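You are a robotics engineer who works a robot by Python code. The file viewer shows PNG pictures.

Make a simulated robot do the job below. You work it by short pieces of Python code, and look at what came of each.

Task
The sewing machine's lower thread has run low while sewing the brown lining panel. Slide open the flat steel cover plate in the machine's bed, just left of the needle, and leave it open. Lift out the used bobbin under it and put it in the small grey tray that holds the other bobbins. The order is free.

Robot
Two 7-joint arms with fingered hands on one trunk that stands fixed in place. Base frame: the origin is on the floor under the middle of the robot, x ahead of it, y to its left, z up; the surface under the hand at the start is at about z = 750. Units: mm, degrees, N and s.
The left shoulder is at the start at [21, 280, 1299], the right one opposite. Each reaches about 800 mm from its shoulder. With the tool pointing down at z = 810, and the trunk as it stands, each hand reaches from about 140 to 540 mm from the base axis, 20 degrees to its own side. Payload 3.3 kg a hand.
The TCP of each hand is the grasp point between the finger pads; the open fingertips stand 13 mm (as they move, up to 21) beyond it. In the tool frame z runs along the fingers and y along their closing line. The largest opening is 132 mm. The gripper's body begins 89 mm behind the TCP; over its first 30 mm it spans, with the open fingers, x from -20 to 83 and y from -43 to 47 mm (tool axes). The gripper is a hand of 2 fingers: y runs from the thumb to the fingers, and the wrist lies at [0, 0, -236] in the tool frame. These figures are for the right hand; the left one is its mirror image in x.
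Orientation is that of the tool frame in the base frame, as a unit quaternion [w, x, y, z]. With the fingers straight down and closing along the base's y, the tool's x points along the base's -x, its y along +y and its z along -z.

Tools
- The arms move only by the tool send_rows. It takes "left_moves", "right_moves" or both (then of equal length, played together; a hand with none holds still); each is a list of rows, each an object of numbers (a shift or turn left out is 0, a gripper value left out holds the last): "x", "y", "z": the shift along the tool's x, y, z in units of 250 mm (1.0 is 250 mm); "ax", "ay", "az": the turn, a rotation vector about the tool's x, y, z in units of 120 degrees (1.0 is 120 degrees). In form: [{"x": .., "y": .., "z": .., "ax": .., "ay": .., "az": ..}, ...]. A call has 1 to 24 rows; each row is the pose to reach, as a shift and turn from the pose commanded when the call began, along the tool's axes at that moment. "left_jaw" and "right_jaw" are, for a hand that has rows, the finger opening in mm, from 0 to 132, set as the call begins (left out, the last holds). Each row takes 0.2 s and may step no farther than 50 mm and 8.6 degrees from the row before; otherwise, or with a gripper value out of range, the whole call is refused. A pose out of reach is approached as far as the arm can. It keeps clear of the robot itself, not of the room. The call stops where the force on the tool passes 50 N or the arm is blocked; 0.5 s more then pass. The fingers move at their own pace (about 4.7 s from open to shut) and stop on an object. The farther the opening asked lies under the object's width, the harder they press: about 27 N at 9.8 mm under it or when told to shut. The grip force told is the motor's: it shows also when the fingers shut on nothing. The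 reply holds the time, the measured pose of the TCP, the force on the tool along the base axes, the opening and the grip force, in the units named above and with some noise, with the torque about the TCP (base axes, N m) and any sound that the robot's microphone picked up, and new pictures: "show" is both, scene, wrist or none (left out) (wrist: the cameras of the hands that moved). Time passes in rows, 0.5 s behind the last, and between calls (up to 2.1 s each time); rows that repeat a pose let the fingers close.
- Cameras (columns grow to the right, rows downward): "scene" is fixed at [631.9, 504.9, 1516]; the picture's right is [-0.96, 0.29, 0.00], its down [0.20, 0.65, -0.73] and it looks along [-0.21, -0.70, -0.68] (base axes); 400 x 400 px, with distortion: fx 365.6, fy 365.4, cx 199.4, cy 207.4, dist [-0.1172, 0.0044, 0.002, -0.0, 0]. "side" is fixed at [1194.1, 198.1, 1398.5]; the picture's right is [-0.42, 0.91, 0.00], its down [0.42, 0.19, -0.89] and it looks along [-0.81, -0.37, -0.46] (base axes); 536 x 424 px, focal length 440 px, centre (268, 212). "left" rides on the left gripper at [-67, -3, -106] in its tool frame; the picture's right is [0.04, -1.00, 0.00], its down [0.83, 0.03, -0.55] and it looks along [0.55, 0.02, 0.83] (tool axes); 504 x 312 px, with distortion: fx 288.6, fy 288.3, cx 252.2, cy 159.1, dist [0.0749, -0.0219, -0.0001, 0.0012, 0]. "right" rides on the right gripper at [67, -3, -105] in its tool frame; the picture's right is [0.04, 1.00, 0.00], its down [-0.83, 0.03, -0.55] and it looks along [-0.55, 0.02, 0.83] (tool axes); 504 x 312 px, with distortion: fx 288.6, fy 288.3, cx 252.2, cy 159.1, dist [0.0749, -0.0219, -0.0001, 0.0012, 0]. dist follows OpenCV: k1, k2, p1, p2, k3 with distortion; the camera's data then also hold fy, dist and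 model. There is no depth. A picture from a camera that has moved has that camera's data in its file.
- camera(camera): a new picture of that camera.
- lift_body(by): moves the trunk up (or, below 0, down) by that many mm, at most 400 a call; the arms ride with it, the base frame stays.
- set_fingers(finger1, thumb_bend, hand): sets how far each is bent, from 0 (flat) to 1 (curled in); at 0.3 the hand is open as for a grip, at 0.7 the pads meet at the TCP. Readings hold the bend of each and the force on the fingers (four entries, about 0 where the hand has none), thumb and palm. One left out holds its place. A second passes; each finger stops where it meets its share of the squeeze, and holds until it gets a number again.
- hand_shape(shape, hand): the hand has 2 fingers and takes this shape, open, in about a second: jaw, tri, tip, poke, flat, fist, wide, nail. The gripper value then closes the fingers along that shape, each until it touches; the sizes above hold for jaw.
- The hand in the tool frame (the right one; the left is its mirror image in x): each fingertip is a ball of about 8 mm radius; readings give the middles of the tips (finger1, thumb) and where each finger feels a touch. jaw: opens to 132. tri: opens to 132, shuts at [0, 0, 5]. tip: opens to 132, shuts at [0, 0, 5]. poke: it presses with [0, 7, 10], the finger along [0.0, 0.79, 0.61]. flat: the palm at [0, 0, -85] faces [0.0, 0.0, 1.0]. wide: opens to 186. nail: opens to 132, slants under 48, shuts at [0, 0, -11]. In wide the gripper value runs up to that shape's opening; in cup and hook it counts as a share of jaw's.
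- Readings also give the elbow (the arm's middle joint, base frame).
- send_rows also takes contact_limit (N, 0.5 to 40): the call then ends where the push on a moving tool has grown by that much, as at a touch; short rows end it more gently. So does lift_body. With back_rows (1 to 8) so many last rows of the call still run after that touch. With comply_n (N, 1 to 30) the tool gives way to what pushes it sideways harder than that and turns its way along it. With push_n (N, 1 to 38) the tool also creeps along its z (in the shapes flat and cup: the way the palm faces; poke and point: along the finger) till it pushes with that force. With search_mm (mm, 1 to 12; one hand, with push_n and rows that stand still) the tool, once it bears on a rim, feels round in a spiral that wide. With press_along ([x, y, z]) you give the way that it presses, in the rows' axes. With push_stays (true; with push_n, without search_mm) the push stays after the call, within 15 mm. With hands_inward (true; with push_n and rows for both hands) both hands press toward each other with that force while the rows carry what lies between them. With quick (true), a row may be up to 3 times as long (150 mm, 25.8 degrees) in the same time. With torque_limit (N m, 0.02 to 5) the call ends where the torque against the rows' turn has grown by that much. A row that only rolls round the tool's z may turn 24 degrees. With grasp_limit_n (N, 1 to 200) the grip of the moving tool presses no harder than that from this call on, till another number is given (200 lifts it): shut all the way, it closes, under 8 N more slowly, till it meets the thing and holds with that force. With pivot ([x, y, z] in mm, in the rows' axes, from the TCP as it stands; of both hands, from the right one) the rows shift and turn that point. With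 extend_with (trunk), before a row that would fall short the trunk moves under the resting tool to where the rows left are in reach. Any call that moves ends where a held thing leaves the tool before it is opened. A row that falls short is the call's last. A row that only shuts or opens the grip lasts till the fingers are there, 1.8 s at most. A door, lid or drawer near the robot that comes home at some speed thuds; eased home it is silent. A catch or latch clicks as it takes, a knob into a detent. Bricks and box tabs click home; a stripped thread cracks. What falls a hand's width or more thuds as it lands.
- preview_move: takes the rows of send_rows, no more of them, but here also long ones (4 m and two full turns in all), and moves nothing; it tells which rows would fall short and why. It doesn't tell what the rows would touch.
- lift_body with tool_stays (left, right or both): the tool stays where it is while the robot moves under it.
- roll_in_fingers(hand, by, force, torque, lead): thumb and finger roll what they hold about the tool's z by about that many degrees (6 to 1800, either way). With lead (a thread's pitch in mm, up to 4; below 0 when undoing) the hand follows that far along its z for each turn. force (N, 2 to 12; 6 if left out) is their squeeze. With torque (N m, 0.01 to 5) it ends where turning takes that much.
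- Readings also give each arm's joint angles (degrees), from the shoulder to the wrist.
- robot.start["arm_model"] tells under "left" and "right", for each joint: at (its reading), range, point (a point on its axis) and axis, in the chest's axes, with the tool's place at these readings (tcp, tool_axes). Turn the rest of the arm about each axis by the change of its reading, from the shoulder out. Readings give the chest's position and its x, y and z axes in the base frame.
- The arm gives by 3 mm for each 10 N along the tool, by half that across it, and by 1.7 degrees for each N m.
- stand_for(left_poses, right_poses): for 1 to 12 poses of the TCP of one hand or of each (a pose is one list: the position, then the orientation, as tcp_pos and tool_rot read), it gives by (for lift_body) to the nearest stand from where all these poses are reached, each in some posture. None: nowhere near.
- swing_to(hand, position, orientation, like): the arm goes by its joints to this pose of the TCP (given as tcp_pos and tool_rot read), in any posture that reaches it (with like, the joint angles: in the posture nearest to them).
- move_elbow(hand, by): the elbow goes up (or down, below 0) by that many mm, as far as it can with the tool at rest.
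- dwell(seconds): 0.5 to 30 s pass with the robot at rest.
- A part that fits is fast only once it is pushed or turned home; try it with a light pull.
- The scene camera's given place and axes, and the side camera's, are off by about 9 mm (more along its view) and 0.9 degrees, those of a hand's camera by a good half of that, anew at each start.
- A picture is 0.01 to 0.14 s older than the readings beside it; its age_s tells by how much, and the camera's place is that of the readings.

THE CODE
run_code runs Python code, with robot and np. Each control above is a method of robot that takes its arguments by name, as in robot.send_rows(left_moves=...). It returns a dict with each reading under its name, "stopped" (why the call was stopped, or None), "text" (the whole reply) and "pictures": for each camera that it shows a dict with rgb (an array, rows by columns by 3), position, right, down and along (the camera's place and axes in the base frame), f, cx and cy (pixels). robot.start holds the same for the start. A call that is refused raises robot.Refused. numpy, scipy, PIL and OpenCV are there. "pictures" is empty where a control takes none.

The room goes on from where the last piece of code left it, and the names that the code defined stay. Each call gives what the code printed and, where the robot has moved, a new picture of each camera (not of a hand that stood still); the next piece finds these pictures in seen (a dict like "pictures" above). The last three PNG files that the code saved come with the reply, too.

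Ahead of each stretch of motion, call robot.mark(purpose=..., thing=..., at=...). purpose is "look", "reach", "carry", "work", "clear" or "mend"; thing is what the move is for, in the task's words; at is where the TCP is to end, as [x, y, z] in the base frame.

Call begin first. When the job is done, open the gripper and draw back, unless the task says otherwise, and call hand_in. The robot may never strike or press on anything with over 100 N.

Request:
begin()

```text
The code runs in /workdir/runs/start0.
t: 0.0
left_tcp_pos: [453.6, 280.3, 910.4]
left_tool_rot: [-0.001, -0.001, 1.0, 0.0]
left_wrist_force: [0.1, 0.1, 0.6]
left_torque: [-0.01, -0.01, 0.01]
left_grip_width: 131.9
left_gripper_force: 0.1
left_shape: jaw
left_bend: [0.3, 0.3]
left_finger forces: [0.1, 0.1, 0.0, 0.1, 0.1, 0.0]
left_fingertips: [[0.2, 73.7, 5.0], [-1.0, -75.1, 5.4]]
left_joint angles: [30.9, 1.3, -3.1, 84.3, 6.4, -114.7, 86.2]
left_elbow: [193.5, 283.7, 1063.6]
right_tcp_pos: [330.4, -428.9, 1032.9]
right_tool_rot: [-0.002, 0.001, 1.0, -0.001]
right_wrist_force: [0.3, 0.5, 0.0]
right_torque: [0.03, 0.0, -0.04]
right_grip_width: 132.0
right_gripper_force: 0.1
right_shape: jaw
right_bend: [0.3, 0.3]
right_finger forces: [0.0, 0.0, 0.0, 0.0, 0.1, 0.1]
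right_fingertips: [[-0.3, 74.0, 4.1], [-0.1, -74.4, 4.9]]
right_joint angles: [-36.0, 130.0, 18.5, 115.1, -54.5, 18.2, 50.3]
right_elbow: [158.3, -495.3, 1439.5]
trunk travel left (down, up): [-580.0, 181.0]
chest position: [6.6, -1.2, 1298.2]
chest axes: [[0.9999, 0.0001, -0.0105], [-0.0001, 1.0, 0.0005], [0.0105, -0.0005, 0.9999]]
at 0 s; pictures: scene, right, left, side
```

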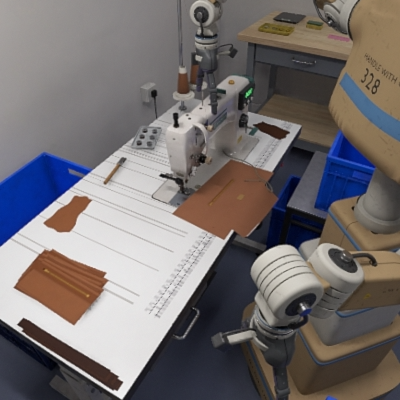

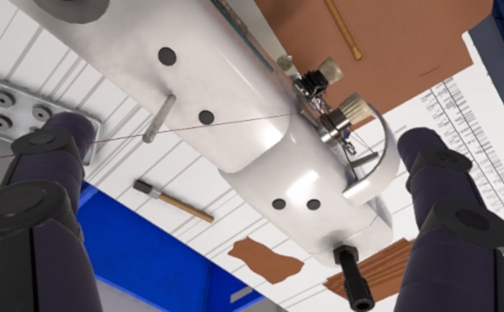

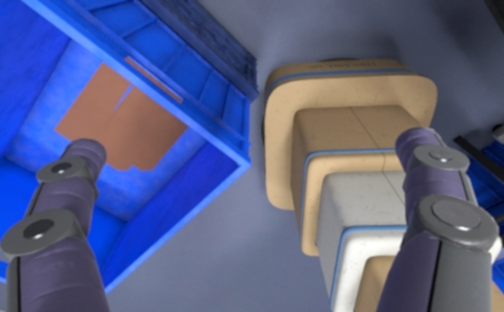

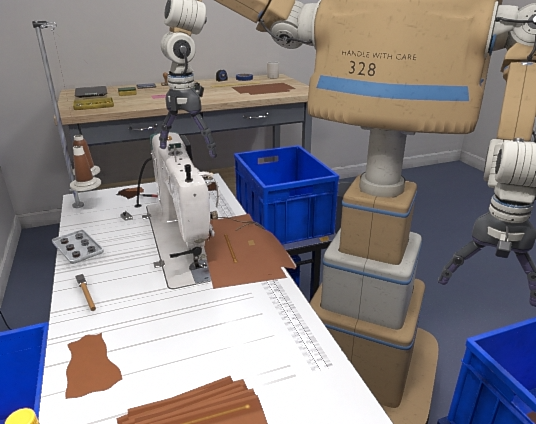

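```python
import cv2, os, json
from PIL import Image
print(os.getcwd())
S=robot.start
print(S.keys())
for k,p in S['pictures'].items():
    print(k,{a:(b if a!='rgb' else b.shape) for a,b in p.items()})
print(S['arm_model'])
def crop(p,x0,y0,x1,y1,s,name):
    im=p['rgb'] if isinstance(p,dict) else p
    c=im[y0:y1,x0:x1]
    c=cv2.resize(c,None,fx=s,fy=s,interpolation=cv2.INTER_CUBIC)
    Image.fromarray(c).save(name)
crop(S['pictures']['scene'],110,70,290,250,5,'a.png')
crop(S['pictures']['side'],40,150,280,330,4,'b.png')
crop(S['pictures']['right'],0,0,504,312,2,'c.png')
```

```text
/workdir/runs/start0
dict_keys(['stopped', 'text', 't', 'left_tcp_pos', 'left_tool_rot', 'left_wrist_force', 'left_torque', 'left_grip_width', 'left_gripper_force', 'left_shape', 'left_bend', 'left_finger forces', 'left_fingertips', 'left_joint angles', 'left_elbow', 'right_tcp_pos', 'right_tool_rot', 'right_wrist_force', 'right_torque', 'right_grip_width', 'right_gripper_force', 'right_shape', 'right_bend', 'right_finger forces', 'right_fingertips', 'right_joint angles', 'right_elbow', 'trunk travel left (down, up)', 'chest position', 'chest axes', 'pictures', 'arm_model'])
scene {'position': array([ 631.9,  504.9, 1516. ]), 'right': array([-0.9565,  0.2919,  0.    ]), 'down': array([ 0.1994,  0.6533, -0.7304]), 'along': array([-0.2132, -0.6986, -0.6831]), 'f': 365.6, 'cx': 199.4, 'cy': 207.4, 'fy': 365.4, 'dist': array([-0.1172,  0.0044,  0.002 , -0.    ,  0.    ]), 'model': 'radial', 'age_s': 0.035, 'rgb': (400, 400, 3)}
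right {'position': array([ 265.7, -431.4, 1140.9]), 'right': array([-0.0401,  0.9992, -0.0013]), 'down': array([0.8345, 0.0342, 0.55  ]), 'along': array([ 0.5496,  0.021 , -0.8352]), 'f': 288.6, 'cx': 252.2, 'cy': 159.1, 'fy': 288.3, 'dist': array([ 0.0749, -0.0219, -0.0001,  0.0012,  0.    ]), 'model': 'radial', 'age_s': 0.035, 'rgb': (312, 504, 3)}
left {'position': array([ 520.6,  277.3, 1016.7]), 'right': array([-0.0416, -0.9992, -0.001 ]), 'down': array([-0.8325,  0.0341,  0.553 ]), 'along': array([-0.5525,  0.0238, -0.8332]), 'f': 288.6, 'cx': 252.2, 'cy': 159.1, 'fy': 288.3, 'dist': array([ 0.0749, -0.0219, -0.0001,  0.0012,  0.    ]), 'model': 'radial', 'age_s': 0.038, 'rgb': (312, 504, 3)}
side {'position': array([1194.1,  198.1, 1398.5]), 'right': array([-0.4211,  0.907 ,  0.    ]), 'down': array([ 0.4179,  0.194 , -0.8875]), 'along': array([-0.805 , -0.3738, -0.4607]), 'f': 439.9, 'cx': 268.0, 'cy': 212.0, 'age_s': 0.025, 'rgb': (424, 536, 3)}
{'left': {'at': [30.88, 1.31, -3.09, 84.31, 6.43, -114.68, 86.17], 'range': [[-66.0, 170.0], [-23.0, 147.0], [-147.0, 147.0], [2.0, 144.0], [-84.0, 84.0], [-115.0, 115.0], [-172.0, 172.0]], 'point': [[15.2, 214.9, 0.8], [15.2, 280.9, 0.8], [60.3, 282.9, -74.0], [189.7, 285.9, -233.9], [380.6, 276.5, -174.9], [444.4, 280.8, -144.5], [445.1, 280.8, -199.4]], 'axis': [[0.0, -1.0, 0.0005], [0.8563, 0.0003, 0.5164], [-0.5163, -0.0223, 0.8561], [-0.0344, -0.9983, -0.0468], [-0.429, -0.0275, 0.9029], [0.0668, -0.9978, 0.0013], [-0.0137, 0.0004, 0.9999]], 'slides': [False, False, False, False, False, False, False], 'tcp': [447.6, 280.8, -380.8], 'tool_axes': [[-0.9999, 0.0, -0.0137], [0.0, 1.0, -0.0004], [0.0137, -0.0004, -0.9999]]}, 'right': {'at': [-35.98, 130.05, 18.5, 115.08, -54.51, 18.19, 50.34], 'range': [[-66.0, 170.0],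 [-23.0, 147.0], [-147.0, 147.0], [2.0, 144.0], [-84.0, 84.0], [-115.0, 115.0], [-172.0, 172.0]], 'point': [[15.2, -213.5, 1.1], [15.2, -279.5, 1.1], [48.0, -346.4, 46.7], [150.5, -496.6, 143.1], [303.0, -412.9, 44.3], [320.7, -427.2, -22.7], [321.3, -427.3, -77.7]], 'axis': [[0.0, -1.0, 0.0005], [-0.8114, 0.0003, 0.5845], [0.3761, -0.7653, 0.5225], [0.1668, 0.6105, 0.7742], [0.727, -0.6066, 0.3217], [0.6392, 0.769, 0.0057], [0.0115, -0.0021, -0.9999]], 'slides': [False, False, False, False, False, False, False], 'tcp': [323.4, -427.7, -259.1], 'tool_axes': [[-0.9999, 0.0013, -0.0115], [0.0013, 1.0, -0.0021], [0.0115, -0.0021, -0.9999]]}}
at 0 s; pictures: a.png, b.png, c.png
```

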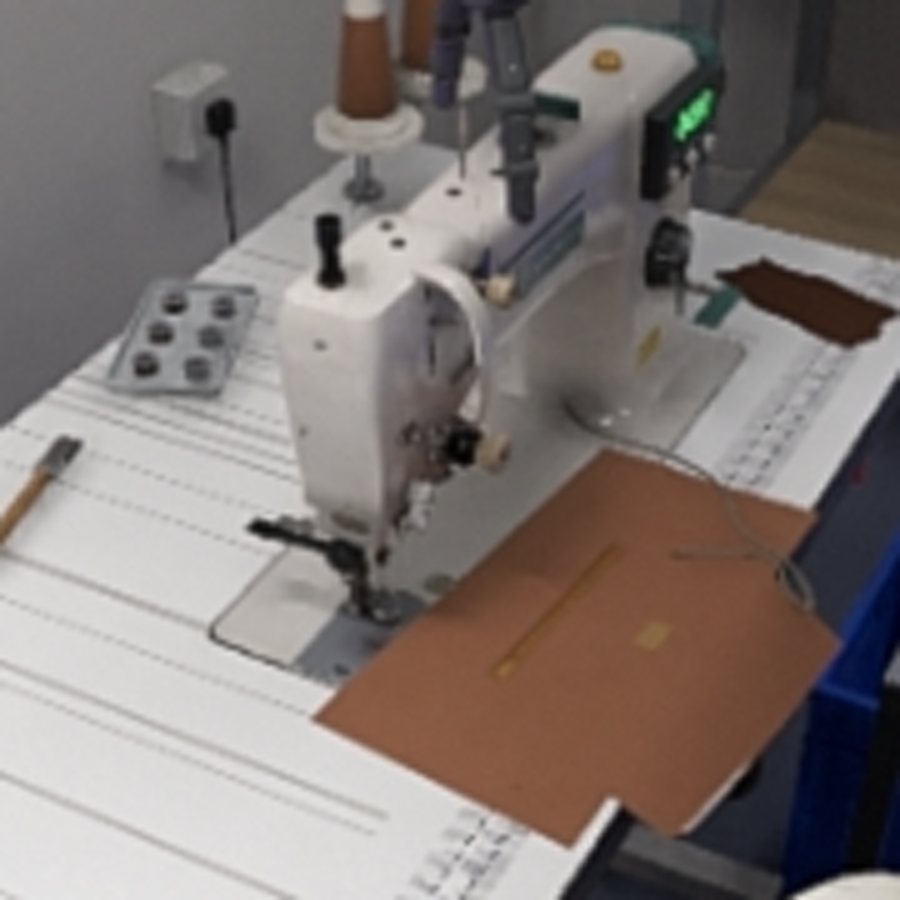

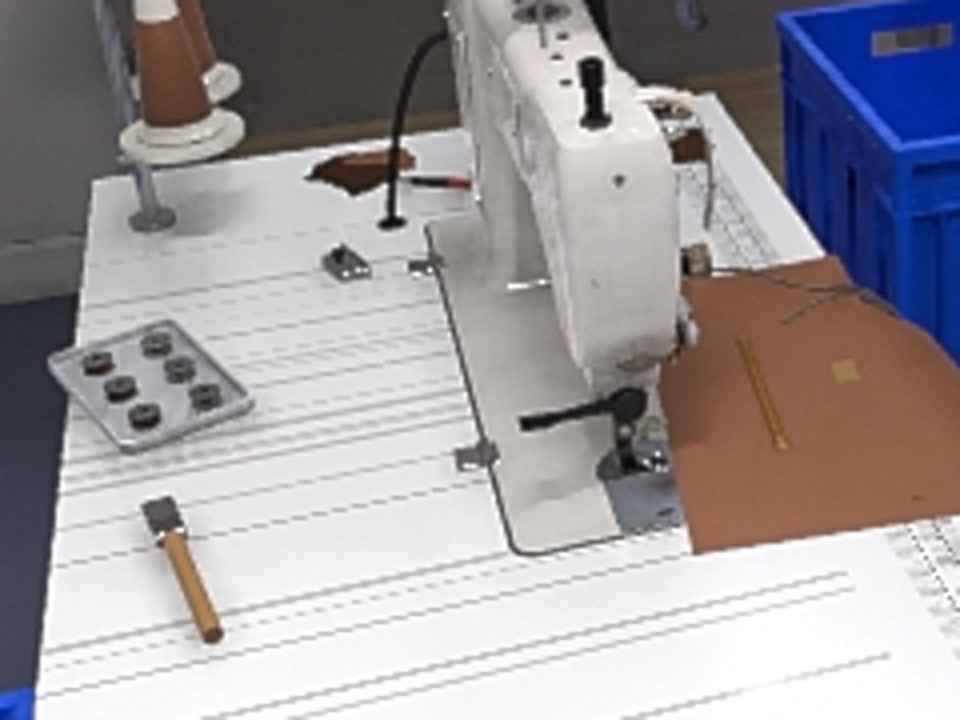

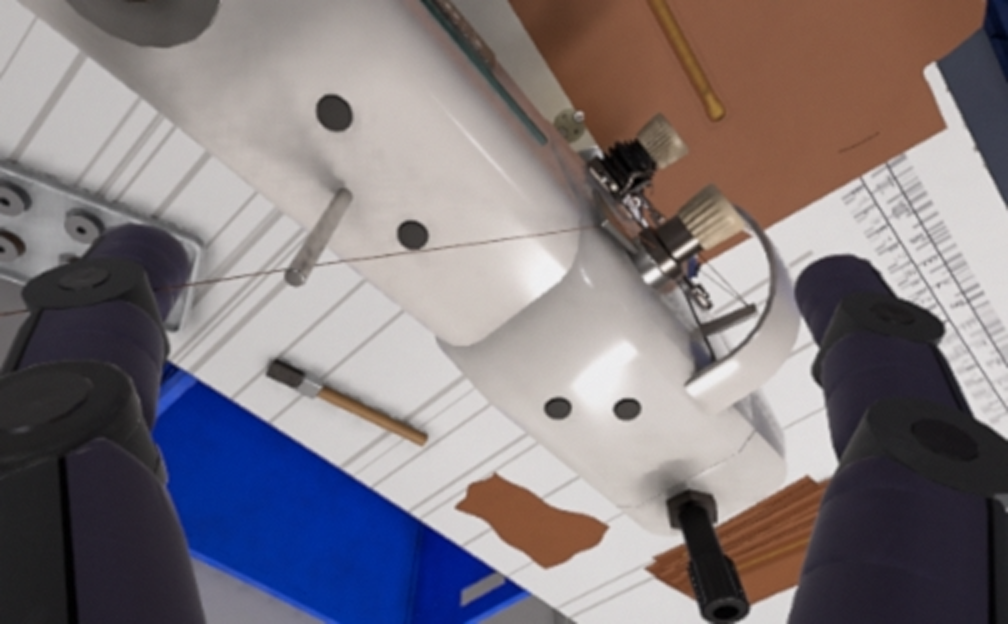

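```python
def pic(name,n=1):
    ps=[robot.camera(camera=name) for _ in range(n)]
    p=ps[0]['pictures'][name] if 'pictures' in ps[0] else ps[0]
    p=dict(p)
    if n>1:
        p['rgb']=np.mean([q['pictures'][name]['rgb'].astype(float) for q in ps],0).round().astype(np.uint8)
    return p
def K(p): return np.array([[p['f'],0,p['cx']],[0,p.get('fy',p['f']),p['cy']],[0,0,1.]])
def D(p): return np.array(p.get('dist',np.zeros(5)),float)
def Rm(p): return np.array([p['right'],p['down'],p['along']],float)
def ray(p,u,v):
    x=cv2.undistortPointsIter(np.array([[[u,v]]],float),K(p),D(p),None,None,(cv2.TERM_CRITERIA_COUNT|cv2.TERM_CRITERIA_EPS,50,1e-9))[0,0]
    d=Rm(p).T@np.array([x[0],x[1],1.]); return np.array(p['position'],float),d/np.linalg.norm(d)
def onz(p,u,v,z):
    o,d=ray(p,u,v); return o+d*(z-o[2])/d[2]
def proj(p,P):
    P=np.atleast_2d(np.array(P,float)); c=(P-p['position'])@Rm(p).T
    uv,_=cv2.projectPoints(c,np.zeros(3),np.zeros(3),K(p),D(p)); return uv[:,0]
def tri(obs):
    A=np.zeros((3,3));b=np.zeros(3)
    for p,u,v in obs:
        o,d=ray(p,u,v);M=np.eye(3)-np.outer(d,d);A+=M;b+=M@o
    X=np.linalg.solve(A,b)
    return X,[np.round(proj(p,X)[0]-[u,v],1) for p,u,v in obs]
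def grid(p,x0,y0,x1,y1,s,name,step=10,pts=None,gam=1):
    im=p['rgb'][y0:y1,x0:x1]
    if gam!=1: im=(255*(im/255.)**gam).astype(np.uint8)
    c=cv2.resize(im,None,fx=s,fy=s,interpolation=cv2.INTER_CUBIC).copy()
    for x in range((x0//step+1)*step,x1,step):
        X=int((x-x0+.5)*s);cv2.line(c,(X,0),(X,8),(255,0,0),1);cv2.putText(c,str(x),(X-12,20),0,.4,(255,0,0),1)
    for y in range((y0//step+1)*step,y1,step):
        Y=int((y-y0+.5)*s);cv2.line(c,(0,Y),(8,Y),(255,0,0),1);cv2.putText(c,str(y),(10,Y+4),0,.4,(255,0,0),1)
    if pts is not None:
        for u,v in pts: cv2.circle(c,(int((u-x0+.5)*s),int((v-y0+.5)*s)),3,(0,255,0),1)
    Image.fromarray(c).save(name)
np.set_printoptions(precision=2,suppress=True)
sc0=pic('scene',8); sd0=pic('side',8); r0=pic('right',4)
grid(sc0,140,160,220,230,12,'a.png')
grid(sd0,150,235,230,300,12,'b.png')
grid(sd0,40,215,120,320,9,'c.png')
```

```text
at 0 s; pictures: a.png, b.png, c.png
```

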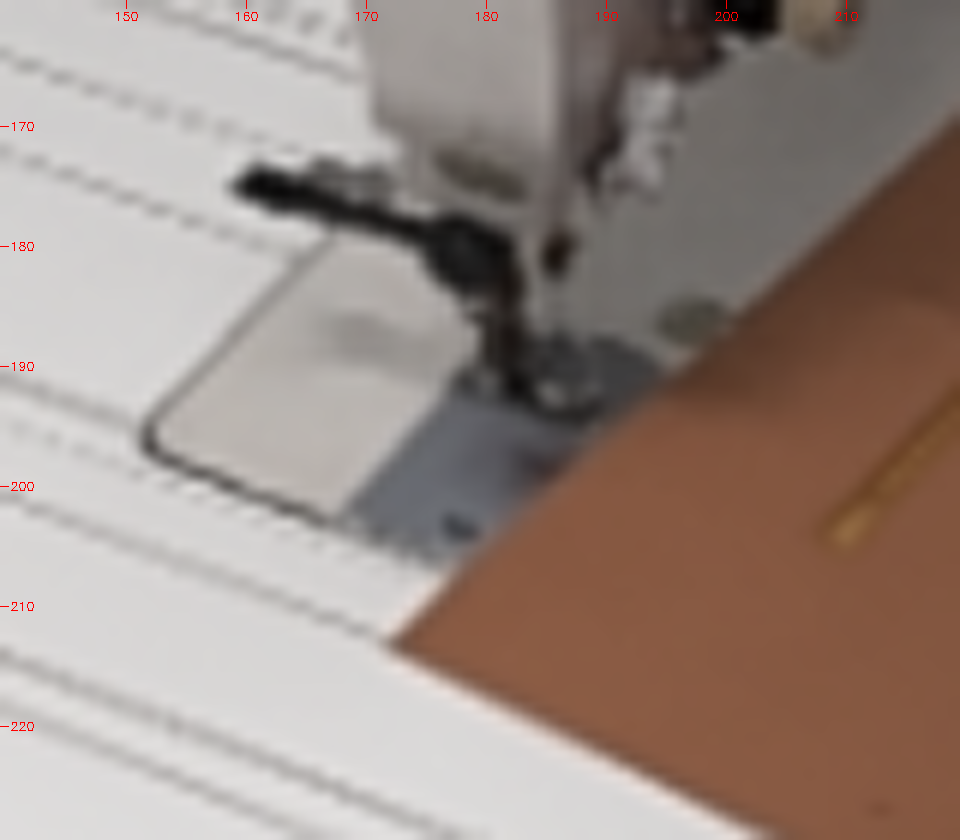

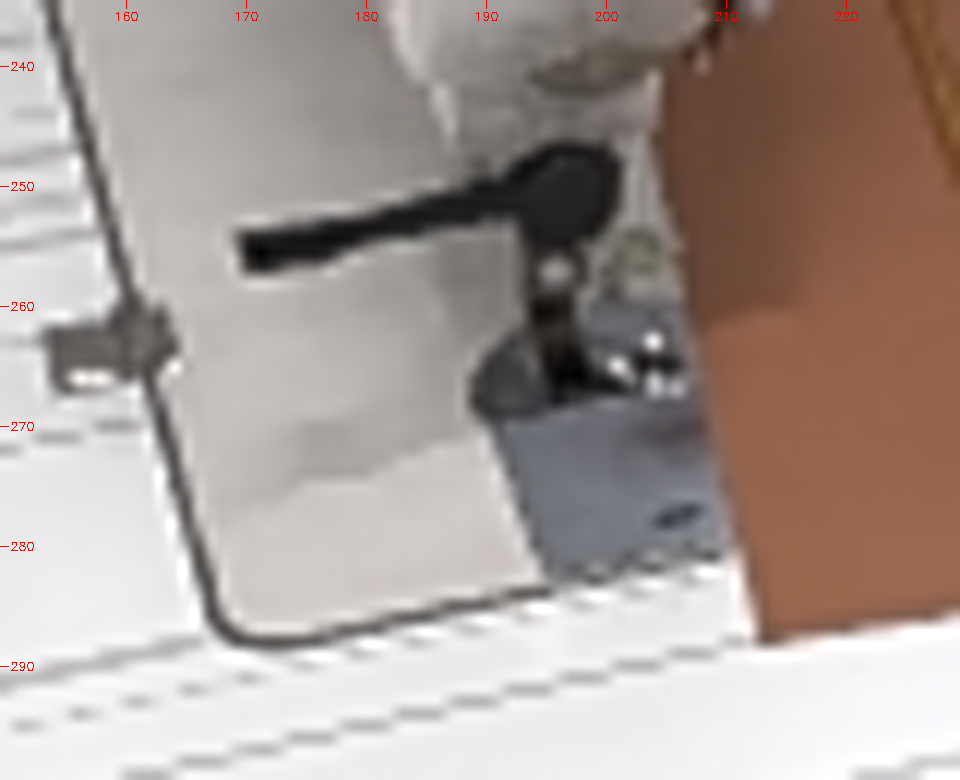

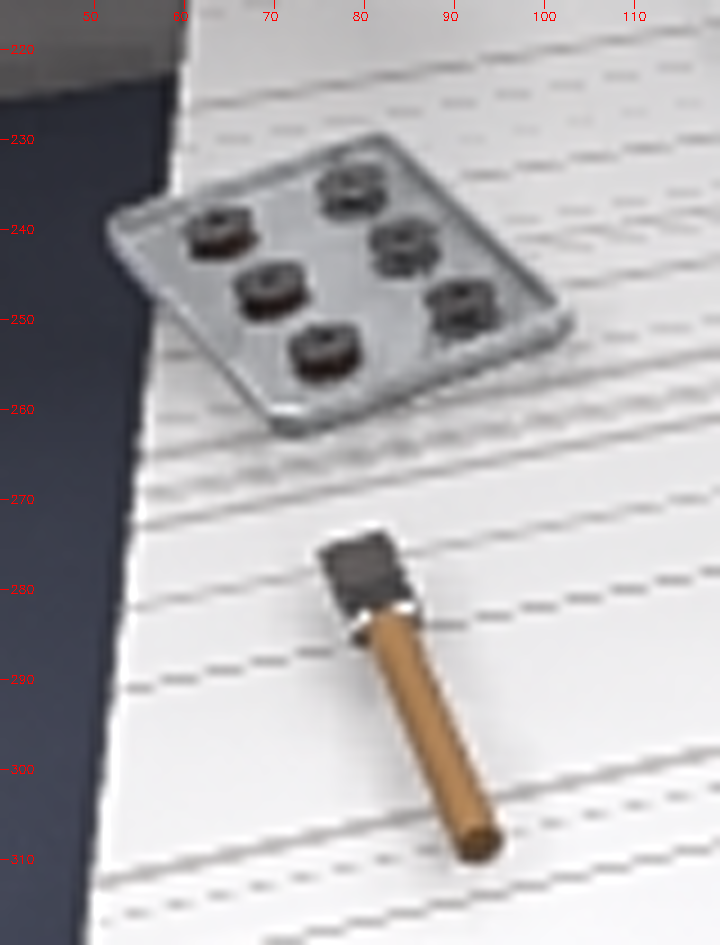

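```python
pts={
'notch':[(sc0,177.7,203.3),(sd0,205.8,277.5)],
'panelcorner':[(sc0,171.7,213.2),(sd0,212.8,288.2)],
'platecorner':[(sc0,167.3,203.2),(sd0,195,283.5)],
'bedcorner':[(sc0,151.8,196.5),(sd0,168.3,287.2)],
'leverend':[(sc0,159.5,174.8),(sd0,169.8,255.3)],
'leverhub':[(sc0,178.3,180.8),(sd0,197.2,250.5)],
'zipend':[(sc0,209.8,203.6),(sd0,235,260.3),(r0,356.5,54)],
'brushend':[(sc0,105.5,181.5),(sd0,92.8,308),(r0,212,219)],
'knobtop':[(sc0,175.3,113.5),(sd0,187.5,165.5),(r0,362.5,303.5)],
'dot1':[(sc0,187,114.7),(sd0,180.8,170),(r0,278.5,203.5)],
'pinTop':[(sc0,202,88),(r0,147.5,138)],
'dot2':[(sc0,189.3,118.2),(r0,313,204)],
'dot3':[(sc0,200.3,107.8),(r0,206,117)],
}
for k,o in pts.items():
    X,e=tri(o);print(k,X,e,[onz(p,u,v,750)[:2] for p,u,v in o])
grid(sc0,95,100,185,200,10,'a.png')
grid(sc0,150,0,270,140,7,'b.png')
grid(sd0,20,10,260,250,4,'c.png',step=20)
```

```text
notch [ 451.98 -315.01  753.1 ] [array([-0. , -0.5]), array([0.3, 0.5])] [array([ 451.84, -316.01]), array([ 446.73, -319.48])]
panelcorner [ 480.24 -278.01  752.1 ] [array([ 0. , -0.4]), array([0.2, 0.4])] [array([ 480.27, -278.38]), array([ 476.64, -281.08])]
platecorner [ 482.41 -326.67  751.62] [array([-0. , -0.5]), array([0.3, 0.6])] [array([ 482.68, -325.92]), array([ 478.88, -330.16])]
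bedcorner [ 521.68 -375.88  750.15] [array([-0., -1.]), array([0.7, 1.2])] [array([ 522.59, -371.16]), array([ 518.38, -380.28])]
leverend [ 488.84 -387.61  819.69] [array([-0. , -0.6]), array([0.4, 0.7])] [array([ 475.19, -473.49]), array([ 401.47, -461.19])]
leverhub [ 440.43 -342.18  818.33] [array([-0. , -0.4]), array([0.2, 0.4])] [array([ 422.16, -423.16]), array([ 350.13, -407.55])]
zipend [ 354.25 -290.44  749.01] [array([ 0.3, -0.9]), array([-1. ,  1.3]), array([ 2.7, -1. ])] [array([ 356.93, -285.58]), array([ 348.8 , -290.52]), array([ 355.32, -293.97])]
brushend [ 655.76 -488.67  752.7 ] [array([ 0.2, -0. ]), array([-1.3, -0.3]), array([ 1.2, -0.6])] [array([ 656.6 , -492.17]), array([ 652.92, -488.37]), array([ 660.18, -491.34])]
knobtop [ 436.2  -355.02 1037.74] [array([0.3, 0. ]), array([-1.2,  0. ]), array([ 3.5, -0.7])] [array([ 319.44, -872.79]), array([-170.67, -792.25]), array([ 915.05, -149.16])]
dot1 [ 390.44 -407.85 1000.49] [array([ 0.1, -0.4]), array([-0.7,  0.3]), array([ 2.8, -1.5])] [array([ 274.37, -847.64]), array([-119.28, -788.74]), array([ 616.68, -370.47])]
pinTop [ 324.19 -471.08 1043.08] [array([0.6, 0.5]), array([-3.2,  4.8])] [array([  134.53, -1081.86]), array([ 490.73, -583.79])]
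dot2 [ 390.64 -386.7   999.68] [array([-0.3, -0.2]), array([ 0.9, -1.4])] [array([ 273.19, -815.72]), array([ 615.02, -308.66])]
dot3 [ 336.82 -454.73  989.7 ] [array([-0.2, -0.1]), array([ 0.6, -1.1])] [array([ 201.91, -890.49]), array([ 451.32, -492.7 ])]
at 0 s; pictures: a.png, b.png, c.png
```

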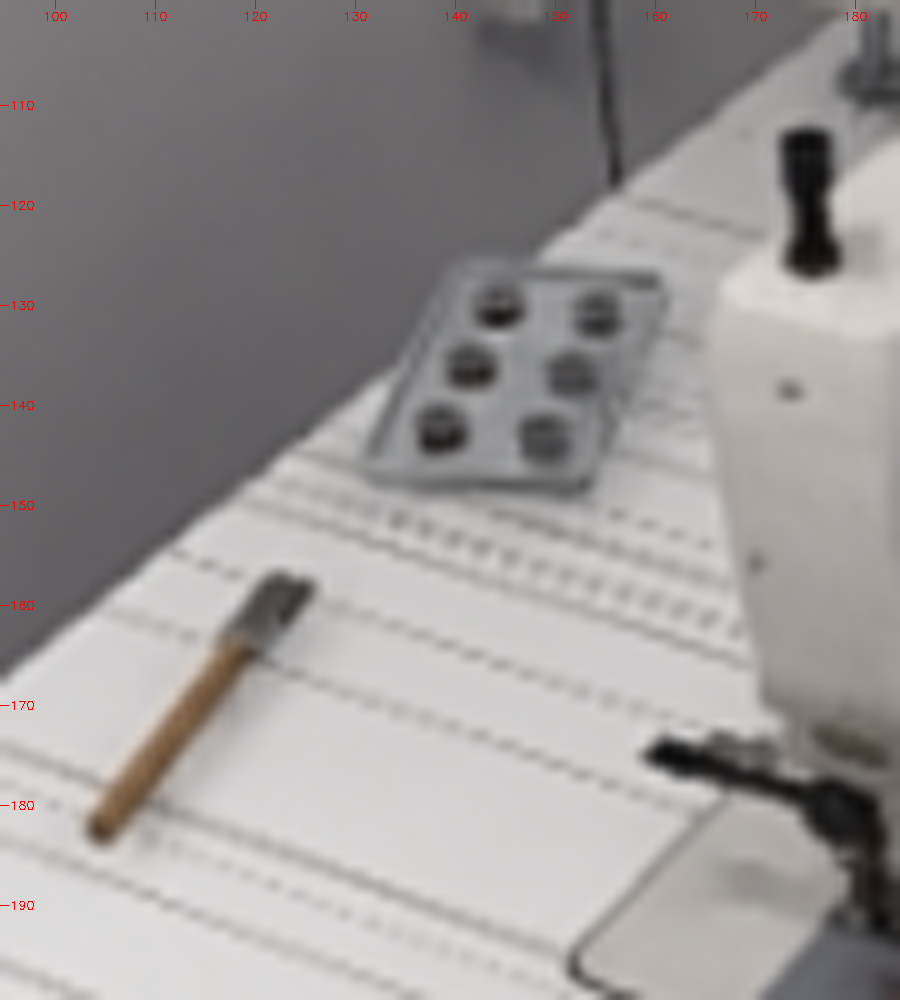

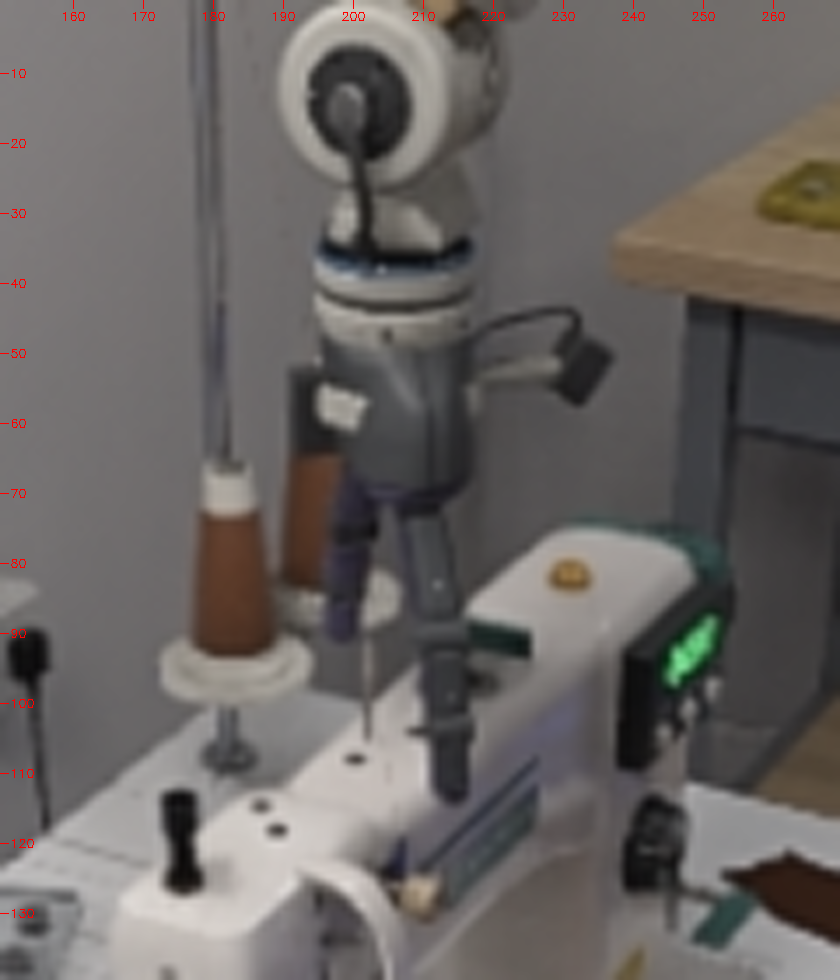

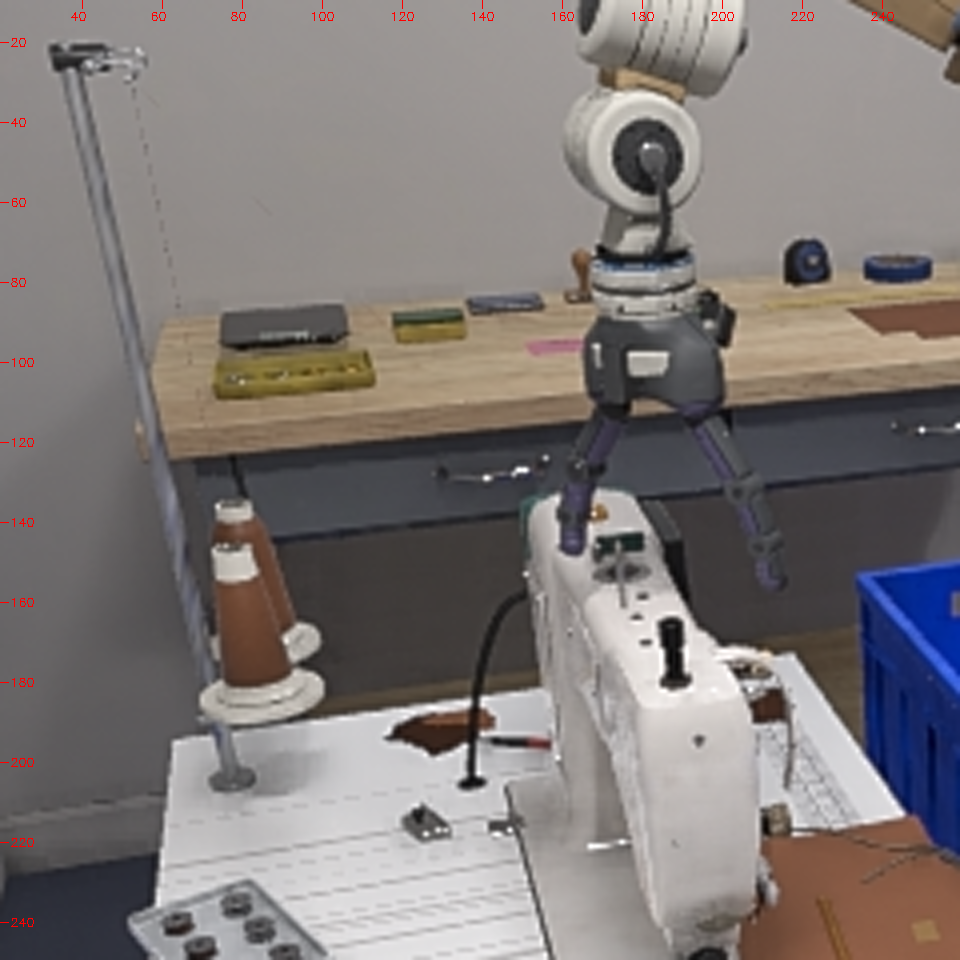

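```python
def ortho(p,c,ang,w,h,s,z,name=None,step=50,gam=1):
    a=np.radians(ang);e1=np.array([np.cos(a),np.sin(a)]);e2=np.array([-np.sin(a),np.cos(a)])
    U,V=np.meshgrid(np.arange(-w/2,w/2,1/s),np.arange(h/2,-h/2,-1/s))
    P=np.stack([c[0]+U*e1[0]+V*e2[0],c[1]+U*e1[1]+V*e2[1],np.full_like(U,z)],-1)
    C=(P-p['position'])@Rm(p).T
    x=C[...,0]/C[...,2];y=C[...,1]/C[...,2];k=D(p);r2=x*x+y*y
    f=1+k[0]*r2+k[1]*r2*r2
    xd=x*f+2*k[2]*x*y+k[3]*(r2+2*x*x);yd=y*f+k[2]*(r2+2*y*y)+2*k[3]*x*y
    mu=xd*p['f']+p['cx'];mv=yd*p.get('fy',p['f'])+p['cy']
    mu[(C[...,2]<=0)|(r2>2)]=-10
    im=cv2.remap(p['rgb'],mu.astype(np.float32),mv.astype(np.float32),cv2.INTER_CUBIC)
    if gam!=1: im=(255*(im/255.)**gam).astype(np.uint8)
    for u in np.arange(np.ceil(-w/2/step)*step,w/2,step):
        X=int((u+w/2)*s);cv2.putText(im,str(int(u)),(X-10,12),0,.4,(255,0,0),1)
        for v in np.arange(np.ceil(-h/2/step)*step,h/2,step):
            Y=int((h/2-v)*s);cv2.drawMarker(im,(X,Y),(255,0,0),cv2.MARKER_CROSS,5,1);cv2.putText(im,str(int(v)),(0,Y+4),0,.4,(255,0,0),1)
    if name: Image.fromarray(im).save(name)
    return im
ortho(sc0,[450,-400],0,700,700,1.4,751,'a.png')
ortho(sd0,[450,-400],0,700,700,1.4,751,'b.png')
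for p,a,b in [(sd0,(154,236),(166.5,283)),(sc0,(152.5,194),(166,180)),(sd0,(60.5,220),(49.5,318)),(sc0,(95,167),(178,101))]:
    A=onz(p,*a,751);B=onz(p,*b,751);print(A,B,np.degrees(np.arctan2(*(B-A)[[1,0]])))
pts={
'trayA':[(sc0,140,125.5),(sd0,51.5,238.5)],
'trayB':[(sc0,161,127),(sd0,82,229.5)],
'trayC':[(sc0,153.5,147.5),(sd0,103.5,249.5),(r0,103,123)],
'trayD':[(sc0,130.5,146),(sd0,71,261)],
'b1':[(sc0,144.3,129.3),(sd0,64,239.5)],
'b2':[(sc0,141.5,135.3),(sd0,69.5,245.7)],
'b3':[(sc0,138.5,141.7),(sd0,75.7,252.5)],
'b4':[(sc0,154.2,130.2),(sd0,78.7,234.7)],
'b5':[(sc0,151.6,136.2),(sd0,84.4,240.7)],
'b6':[(sc0,148.8,142.5),(sd0,90.9,247.7),(r0,41,114)],
'screw1':[(sc0,173.3,138.5),(sd0,194.2,194.5)],
'screw2':[(sc0,170,155.8),(sd0,188.3,220.3)],
'lamp':[(sc0,179.5,174),(sd0,199,240.5)],
'knobbase':[(sc0,175.6,125.5),(sd0,188.3,179.5)],
'tension':[(sc0,208.3,160.5),(sd0,213.5,214.5),(r0,333,69)],
}
T={}
for k,o in pts.items():
    X,e=tri(o);T[k]=X;print(k,X,e)
```

```text
[ 338.09 -562.77  751.  ] [ 507.53 -393.46  751.  ] 44.978942961270306
[ 518.17 -381.26  751.  ] [ 460.64 -438.16  751.  ] -135.31800623968658
[ 381.03 -885.64  751.  ] [ 718.82 -548.28  751.  ] 44.96425681224585
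[ 683.83 -584.42  751.  ] [ 279.72 -980.93  751.  ] -135.5439266185539
trayA [ 483.39 -805.04  759.27] [array([-0. , -0.3]), array([0.2, 0.3])]
trayB [ 403.79 -772.32  755.7 ] [array([-0. , -0.1]), array([0.1, 0.1])]
trayC [ 462.48 -637.17  756.47] [array([-0.1, -0.5]), array([-0.7, -0. ]), array([ 2.1, -1.4])]
trayD [ 543.38 -667.55  758.79] [array([-0. , -0.2]), array([0.1, 0.3])]
b1 [ 472.22 -769.3   759.37] [array([-0. , -0.2]), array([0.1, 0.2])]
b2 [ 490.77 -728.32  759.69] [array([-0. , -0.2]), array([0.2, 0.3])]
b3 [ 509.84 -685.48  760.34] [array([-0. , -0.2]), array([0.2, 0.3])]
b4 [ 435.81 -750.95  759.64] [array([-0. , -0.3]), array([0.2, 0.3])]
b5 [ 454.4  -710.26  759.9 ] [array([-0. , -0.4]), array([0.2, 0.4])]
b6 [ 457.55 -711.15  740.68] [array([ 2.4, -2.4]), array([-6. , -0.2]), array([15.2, -2.5])]
screw1 [ 451.5  -329.51  977.62] [array([-0. , -0.1]), array([0. , 0.1])]
screw2 [ 460.42 -345.58  911.91] [array([-0. , -0.2]), array([0.1, 0.2])]
lamp [ 436.9  -337.15  846.73] [array([-0. , -0.2]), array([0.1, 0.2])]
knobbase [ 438.53 -351.04 1004.61] [array([-0. , -0.3]), array([0.2, 0.4])]
tension [ 341.89 -352.74  867.24] [array([ 0. , -0.7]), array([0. , 0.8]), array([ 0.8, -0.3])]
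at 0 s; pictures: a.png, b.png
```

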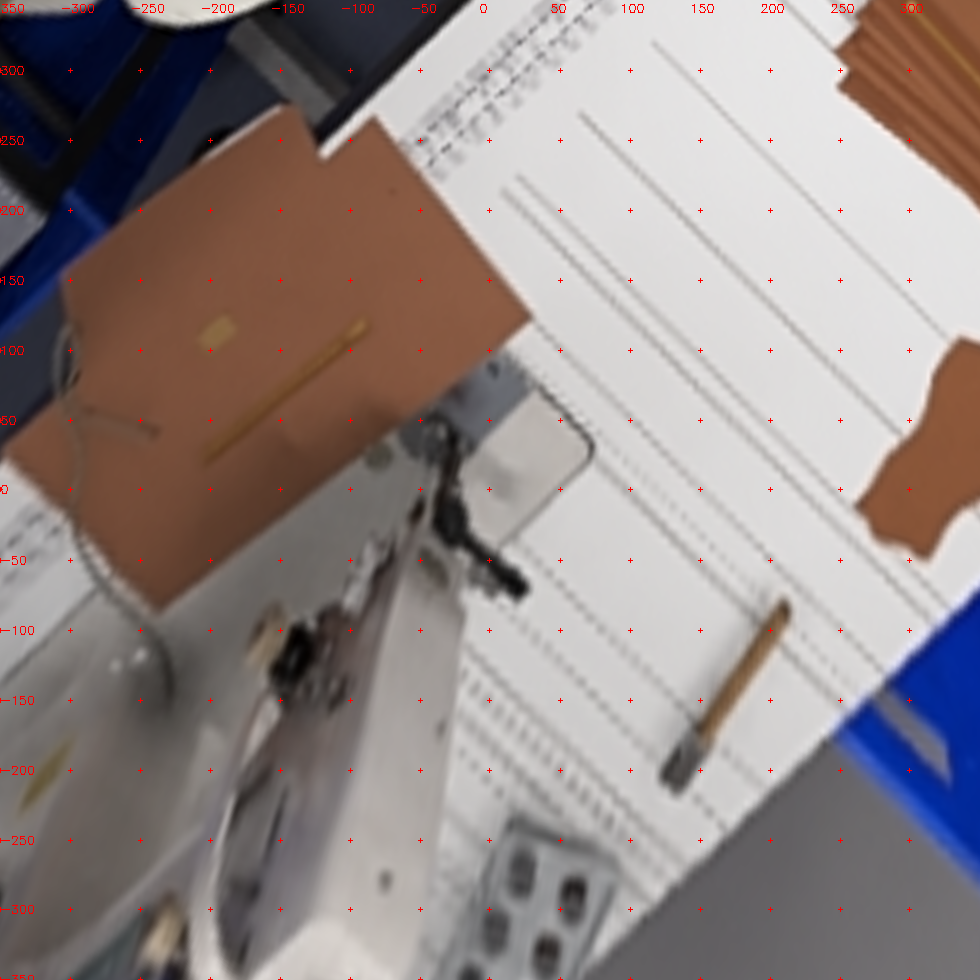

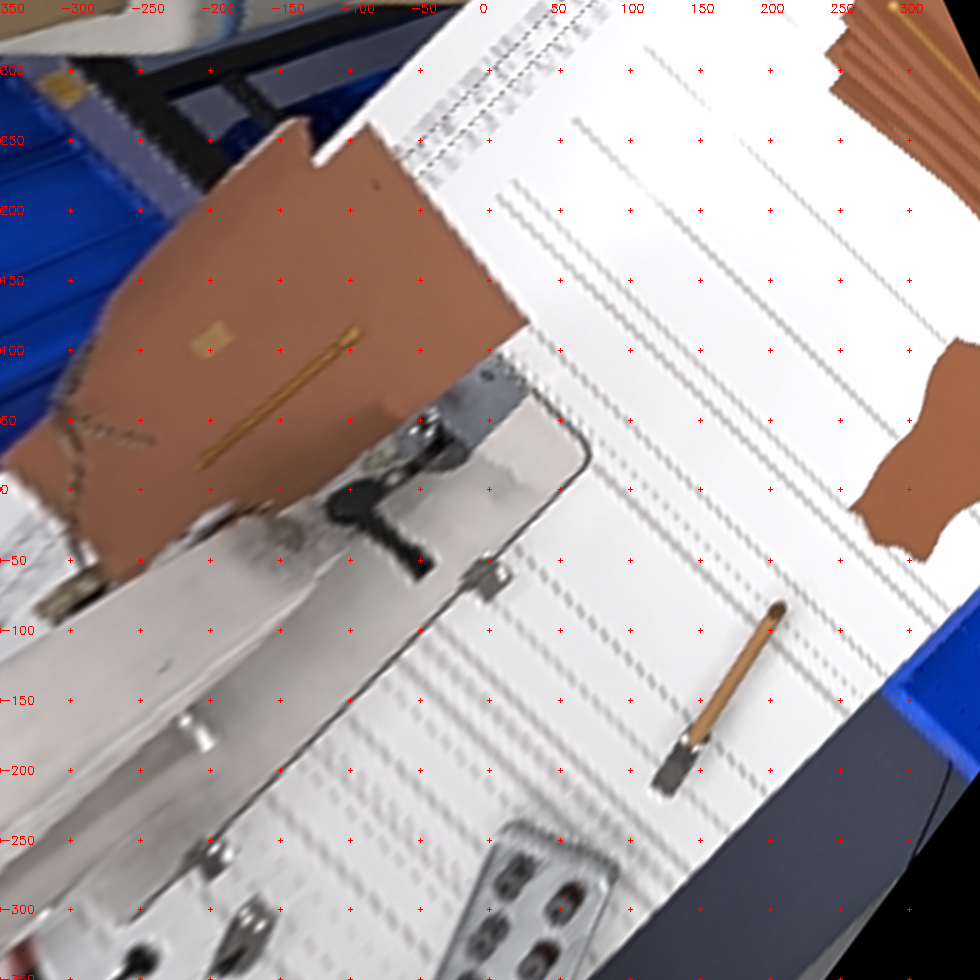

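```python
from scipy.spatial.transform import Rotation as Ro, Slerp
from scipy.optimize import least_squares
e1=np.array([1,1,0])/2**.5; e2=np.array([-1,1,0])/2**.5; ez=np.array([0,0,1.])
O=np.array([450,-317,0.])
def M(a,b,z): return O+a*e1+b*e2+z*ez
def toM(P): P=np.array(P)-O; return np.array([P@e1,P@e2,P@ez]).T
def q2R(q): return Ro.from_quat([q[1],q[2],q[3],q[0]]).as_matrix()
def R2q(R): q=Ro.from_matrix(R).as_quat(); return [float(q[3]),float(q[0]),float(q[1]),float(q[2])]
AM=S['arm_model']['right']
CH=np.array(S['chest position']);CA=np.array(S['chest axes']).T
def fk(q,dz=0,A=AM):
    R=np.eye(3);t=np.zeros(3);P=[]
    for i in range(7):
        p=np.array(A['point'][i]);a=np.array(A['axis'][i]);a=a/np.linalg.norm(a)
        P.append(R@p+t)
        Ri=Ro.from_rotvec(a*np.radians(q[i]-A['at'][i])).as_matrix()
        t=R@(p-Ri@p)+t;R=R@Ri
    tcp=R@np.array(A['tcp'])+t;Rt=R@np.array(A['tool_axes']).T
    f=lambda x:CA@x+CH+[0,0,dz]
    return f(tcp),CA@Rt,[f(x) for x in P]
lo,hi=np.array(AM['range']).T
def ik(P,R,q0,dz=0,w=0.02):
    def r(q):
        p,Rt,_=fk(q,dz)
        return np.r_[p-P,200*Ro.from_matrix(Rt@R.T).as_rotvec(),w*(q-q0)]
    s=least_squares(r,np.clip(q0,lo+.1,hi-.1),bounds=(lo,hi));return s.x,np.linalg.norm(s.fun[:6])
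def ori(xang,lean,leanang):
    # tool down, x toward xang; then wrist leaned by lean toward azimuth leanang
    a=np.radians(xang);x=np.array([np.cos(a),np.sin(a),0]);z=-ez;R=np.array([x,np.cross(z,x),z]).T
    b=np.radians(leanang);ax=np.cross(ez,[np.cos(b),np.sin(b),0])
    return Ro.from_rotvec(ax*np.radians(lean)).as_matrix()@R
q0=np.array(S['right_joint angles'])
print(fk(q0)[0],S['right_tcp_pos'])
for k,v in T.items(): print(k,toM(v))
rng=np.random.default_rng(0)
for dz in (0,-100,-200,-300):
  for nm,P,R in [('plate',M(0,0,765),ori(45,20,45)),('bob',M(-30,0,755),ori(45,25,45)),('tray',np.array([480,-700,770.]),ori(45,25,135)),('tray2',np.array([480,-700,770.]),ori(135,25,135))]:
    q,e=ik(P,R,q0,dz);print(dz,nm,q.round(),round(e,1),fk(q,dz)[2][3].round())
for P,R in [(M(0,0,765),ori(45,20,45)),(M(-30,0,755),ori(45,25,45)),(np.array([480,-700,770.]),ori(45,25,135)),(np.array([480,-700,770.]),ori(135,25,135)),(np.array([480,-700,770.]),ori(135,35,135)),(np.array([480,-700,770.]),ori(135,20,135))]:
    print(robot.stand_for(right_poses=[list(map(float,P))+R2q(R)])['text'])
```

```text
[ 327.02 -428.57 1035.27] [330.4, -428.9, 1032.9]
trayA [-321.49 -368.71  759.27]
trayB [-354.63 -289.28  755.7 ]
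trayC [-217.57 -235.22  756.47]
trayD [-181.85 -313.91  758.79]
b1 [-304.12 -335.54  759.37]
b2 [-262.02 -319.68  759.69]
b3 [-218.24 -302.87  760.34]
b4 [-316.88 -296.82  759.64]
b5 [-274.97 -281.18  759.9 ]
b6 [-273.37 -284.04  740.68]
screw1 [ -7.78  -9.91 977.62]
screw2 [-12.84 -27.58 911.91]
lamp [-23.51  -4.98 846.73]
knobbase [ -32.19  -15.96 1004.61]
tension [-101.72   51.18  867.24]
0 plate [-66. 147.  14. 101. -20.   6. 172.] 198.7 [ 260. -434. 1373.]
0 bob [-66. 146.  12. 102. -22.   6. 172.] 201.6 [ 257. -439. 1372.]
0 tray [ 43.  32.  27.  12.  -0. -33.   5.] 39.6 [ 204. -445. 1140.]
0 tray2 [-66. 120.  -0.  80.  -6.  -4.  70.] 160.7 [ 168. -532. 1332.]
-100 plate [-66. 147.  28.  92. -40.  18. 172.] 139.1 [ 262. -428. 1277.]
-100 bob [-66. 147.  25.  93. -41.  18. 172.] 140.8 [ 262. -429. 1276.]
-100 tray [ 54.  37.  18.  13.  -4. -49.   9.] 0.9 [ 220. -463. 1084.]
-100 tray2 [-66. 127.  -0.  74.  -9.   2.  76.] 82.9 [ 192. -515. 1243.]
-200 plate [-66. 147.  45.  84. -63.  25. 172.] 92.9 [ 264. -423. 1183.]
-200 bob [-66. 147.  42.  86. -65.  25. 172.] 93.4 [ 263. -423. 1182.]
-200 tray [ 51.  46.   8.  36. -44. -65.  52.] 0.1 [ 194. -493.  995.]
-200 tray2 [-66. 134.  -3.  61. -12.  17.  81.] 19.3 [ 219. -490. 1154.]
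-300 plate [-66. 147.  62.  80. -84.  23. 172.] 67.3 [ 263. -418. 1090.]
-300 bob [-66. 147.  58.  81. -84.  23. 172.] 67.3 [ 264. -419. 1088.]
-300 tray [ 61.  46.  18.  42. -52. -84.  51.] 0.0 [ 208. -494.  926.]
-300 tray2 [-60. 133.  14.  49. -39.  29.  60.] 0.0 [ 212. -489. 1076.]
by: -200.0
by: -500.0
by: -400.0
by: -400.0
by: -400.0
by: -300.0
at 0 s; pictures: scene, side
```

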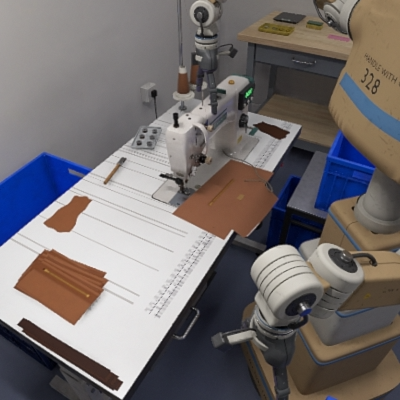

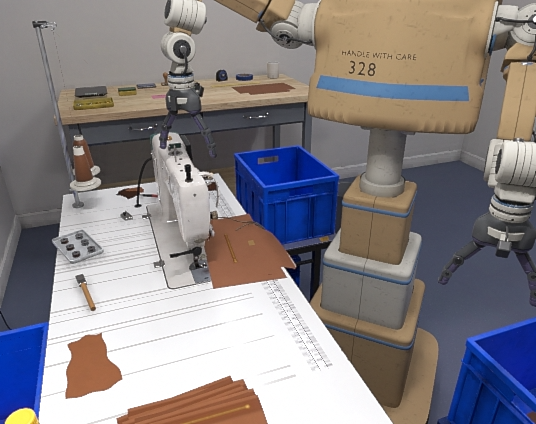

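```python
import time
Rf=ori(180,90,180) # pointing forward
print(Rf[:,2])
for x,z in [(780,1300),(790,1100),(790,900),(790,750),(850,1200),(850,1000),(850,850),(900,900),(1000,900),(1000,750),(1100,750)]:
    t=time.time();print(x,z,robot.stand_for(right_poses=[[x,-280,z]+R2q(Rf)])['text'],round(time.time()-t,1))
def ikall(P,R,dz,n=25):
    out=[]
    for i in range(n):
        q,e=ik(P,R,rng.uniform(lo,hi),dz,w=0.002)
        if e<1: out.append(q)
    return out
for dz in (-100,):
  for nm,P,R in [('plate',M(0,0,765),ori(45,20,45)),('bob',M(-30,0,755),ori(45,25,45))]:
    for q in ikall(P,R,dz): print(dz,nm,q.round(),toM(fk(q,dz)[2][3]).round())
grid(sd0,150,0,340,110,5,'a.png')
grid(sd0,426,0,536,320,3,'b.png',step=20)
grid(sc0,200,220,400,400,5,'c.png')
```

```text
[ 1. -0. -0.]
780 1300 by: 0.0 0.1
790 1100 by: -200.0 0.1
790 900 by: -500.0 0.1
790 750 by: -500.0 0.1
850 1200 by: None 0.1
850 1000 by: None 0.1
850 850 by: -500.0 0.1
900 900 by: None 0.1
1000 900 by: None 0.1
1000 750 by: None 0.1
1100 750 by: None 0.1
-100 plate [  86.  -10.  147.   44.   36.   54. -100.] [ -49.  150. 1155.]
-100 plate [  86.  -10.  147.   44.   36.   54. -100.] [ -49.  150. 1155.]
-100 plate [ 69.   4. -24.   2. -59. -78. 104.] [ -86.  124. 1115.]
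-100 plate [ 82.  -7. 138.  32.  53.  54. -84.] [ -62.  141. 1134.]
-100 plate [  43.    4.  -16.   51.    4. -108.   48.] [-132.  166. 1004.]
-100 plate [  86.  -10.  147.   44.   36.   54. -100.] [ -49.  150. 1155.]
-100 plate [  43.    4.  -12.   51.   -7. -108.   56.] [-132.  165. 1004.]
-100 plate [  47.    2.  -27.   43.   38. -107.   21.] [-115.  167. 1017.]
-100 plate [ 73.   1. 147.   8.  61.  68. -74.] [-101.  121. 1092.]
-100 plate [  50.    4.   -1.   37.  -47. -105.   90.] [-121.  145. 1032.]
-100 plate [ 65.  -9.  -5.   2.  59. -78.  -2.] [ -51.  169. 1103.]
-100 bob [  85.  -10.  147.   46.   31.   56. -104.] [ -50.  152. 1147.]
-100 bob [  42.    6.  -12.   50.  -12. -110.   61.] [-143.  163.  999.]
-100 bob [  43.    6.  -25.   48.   22. -110.   35.] [-138.  164. 1001.]
-100 bob [  46.    5.   -3.   41.  -41. -108.   85.] [-133.  151. 1017.]
-100 bob [  42.    6.  -22.   50.   14. -110.   41.] [-141.  164.  999.]
-100 bob [ 76.  -3. 137.  22.  59.  60. -77.] [ -83.  130. 1108.]
-100 bob [ 77.  -4. 137.  24.  59.  59. -78.] [ -79.  132. 1111.]
-100 bob [ 67.   5. -25.   2. -59. -81. 104.] [ -91.  123. 1105.]
at 0 s; pictures: scene, side, a.png, b.png, c.png
```

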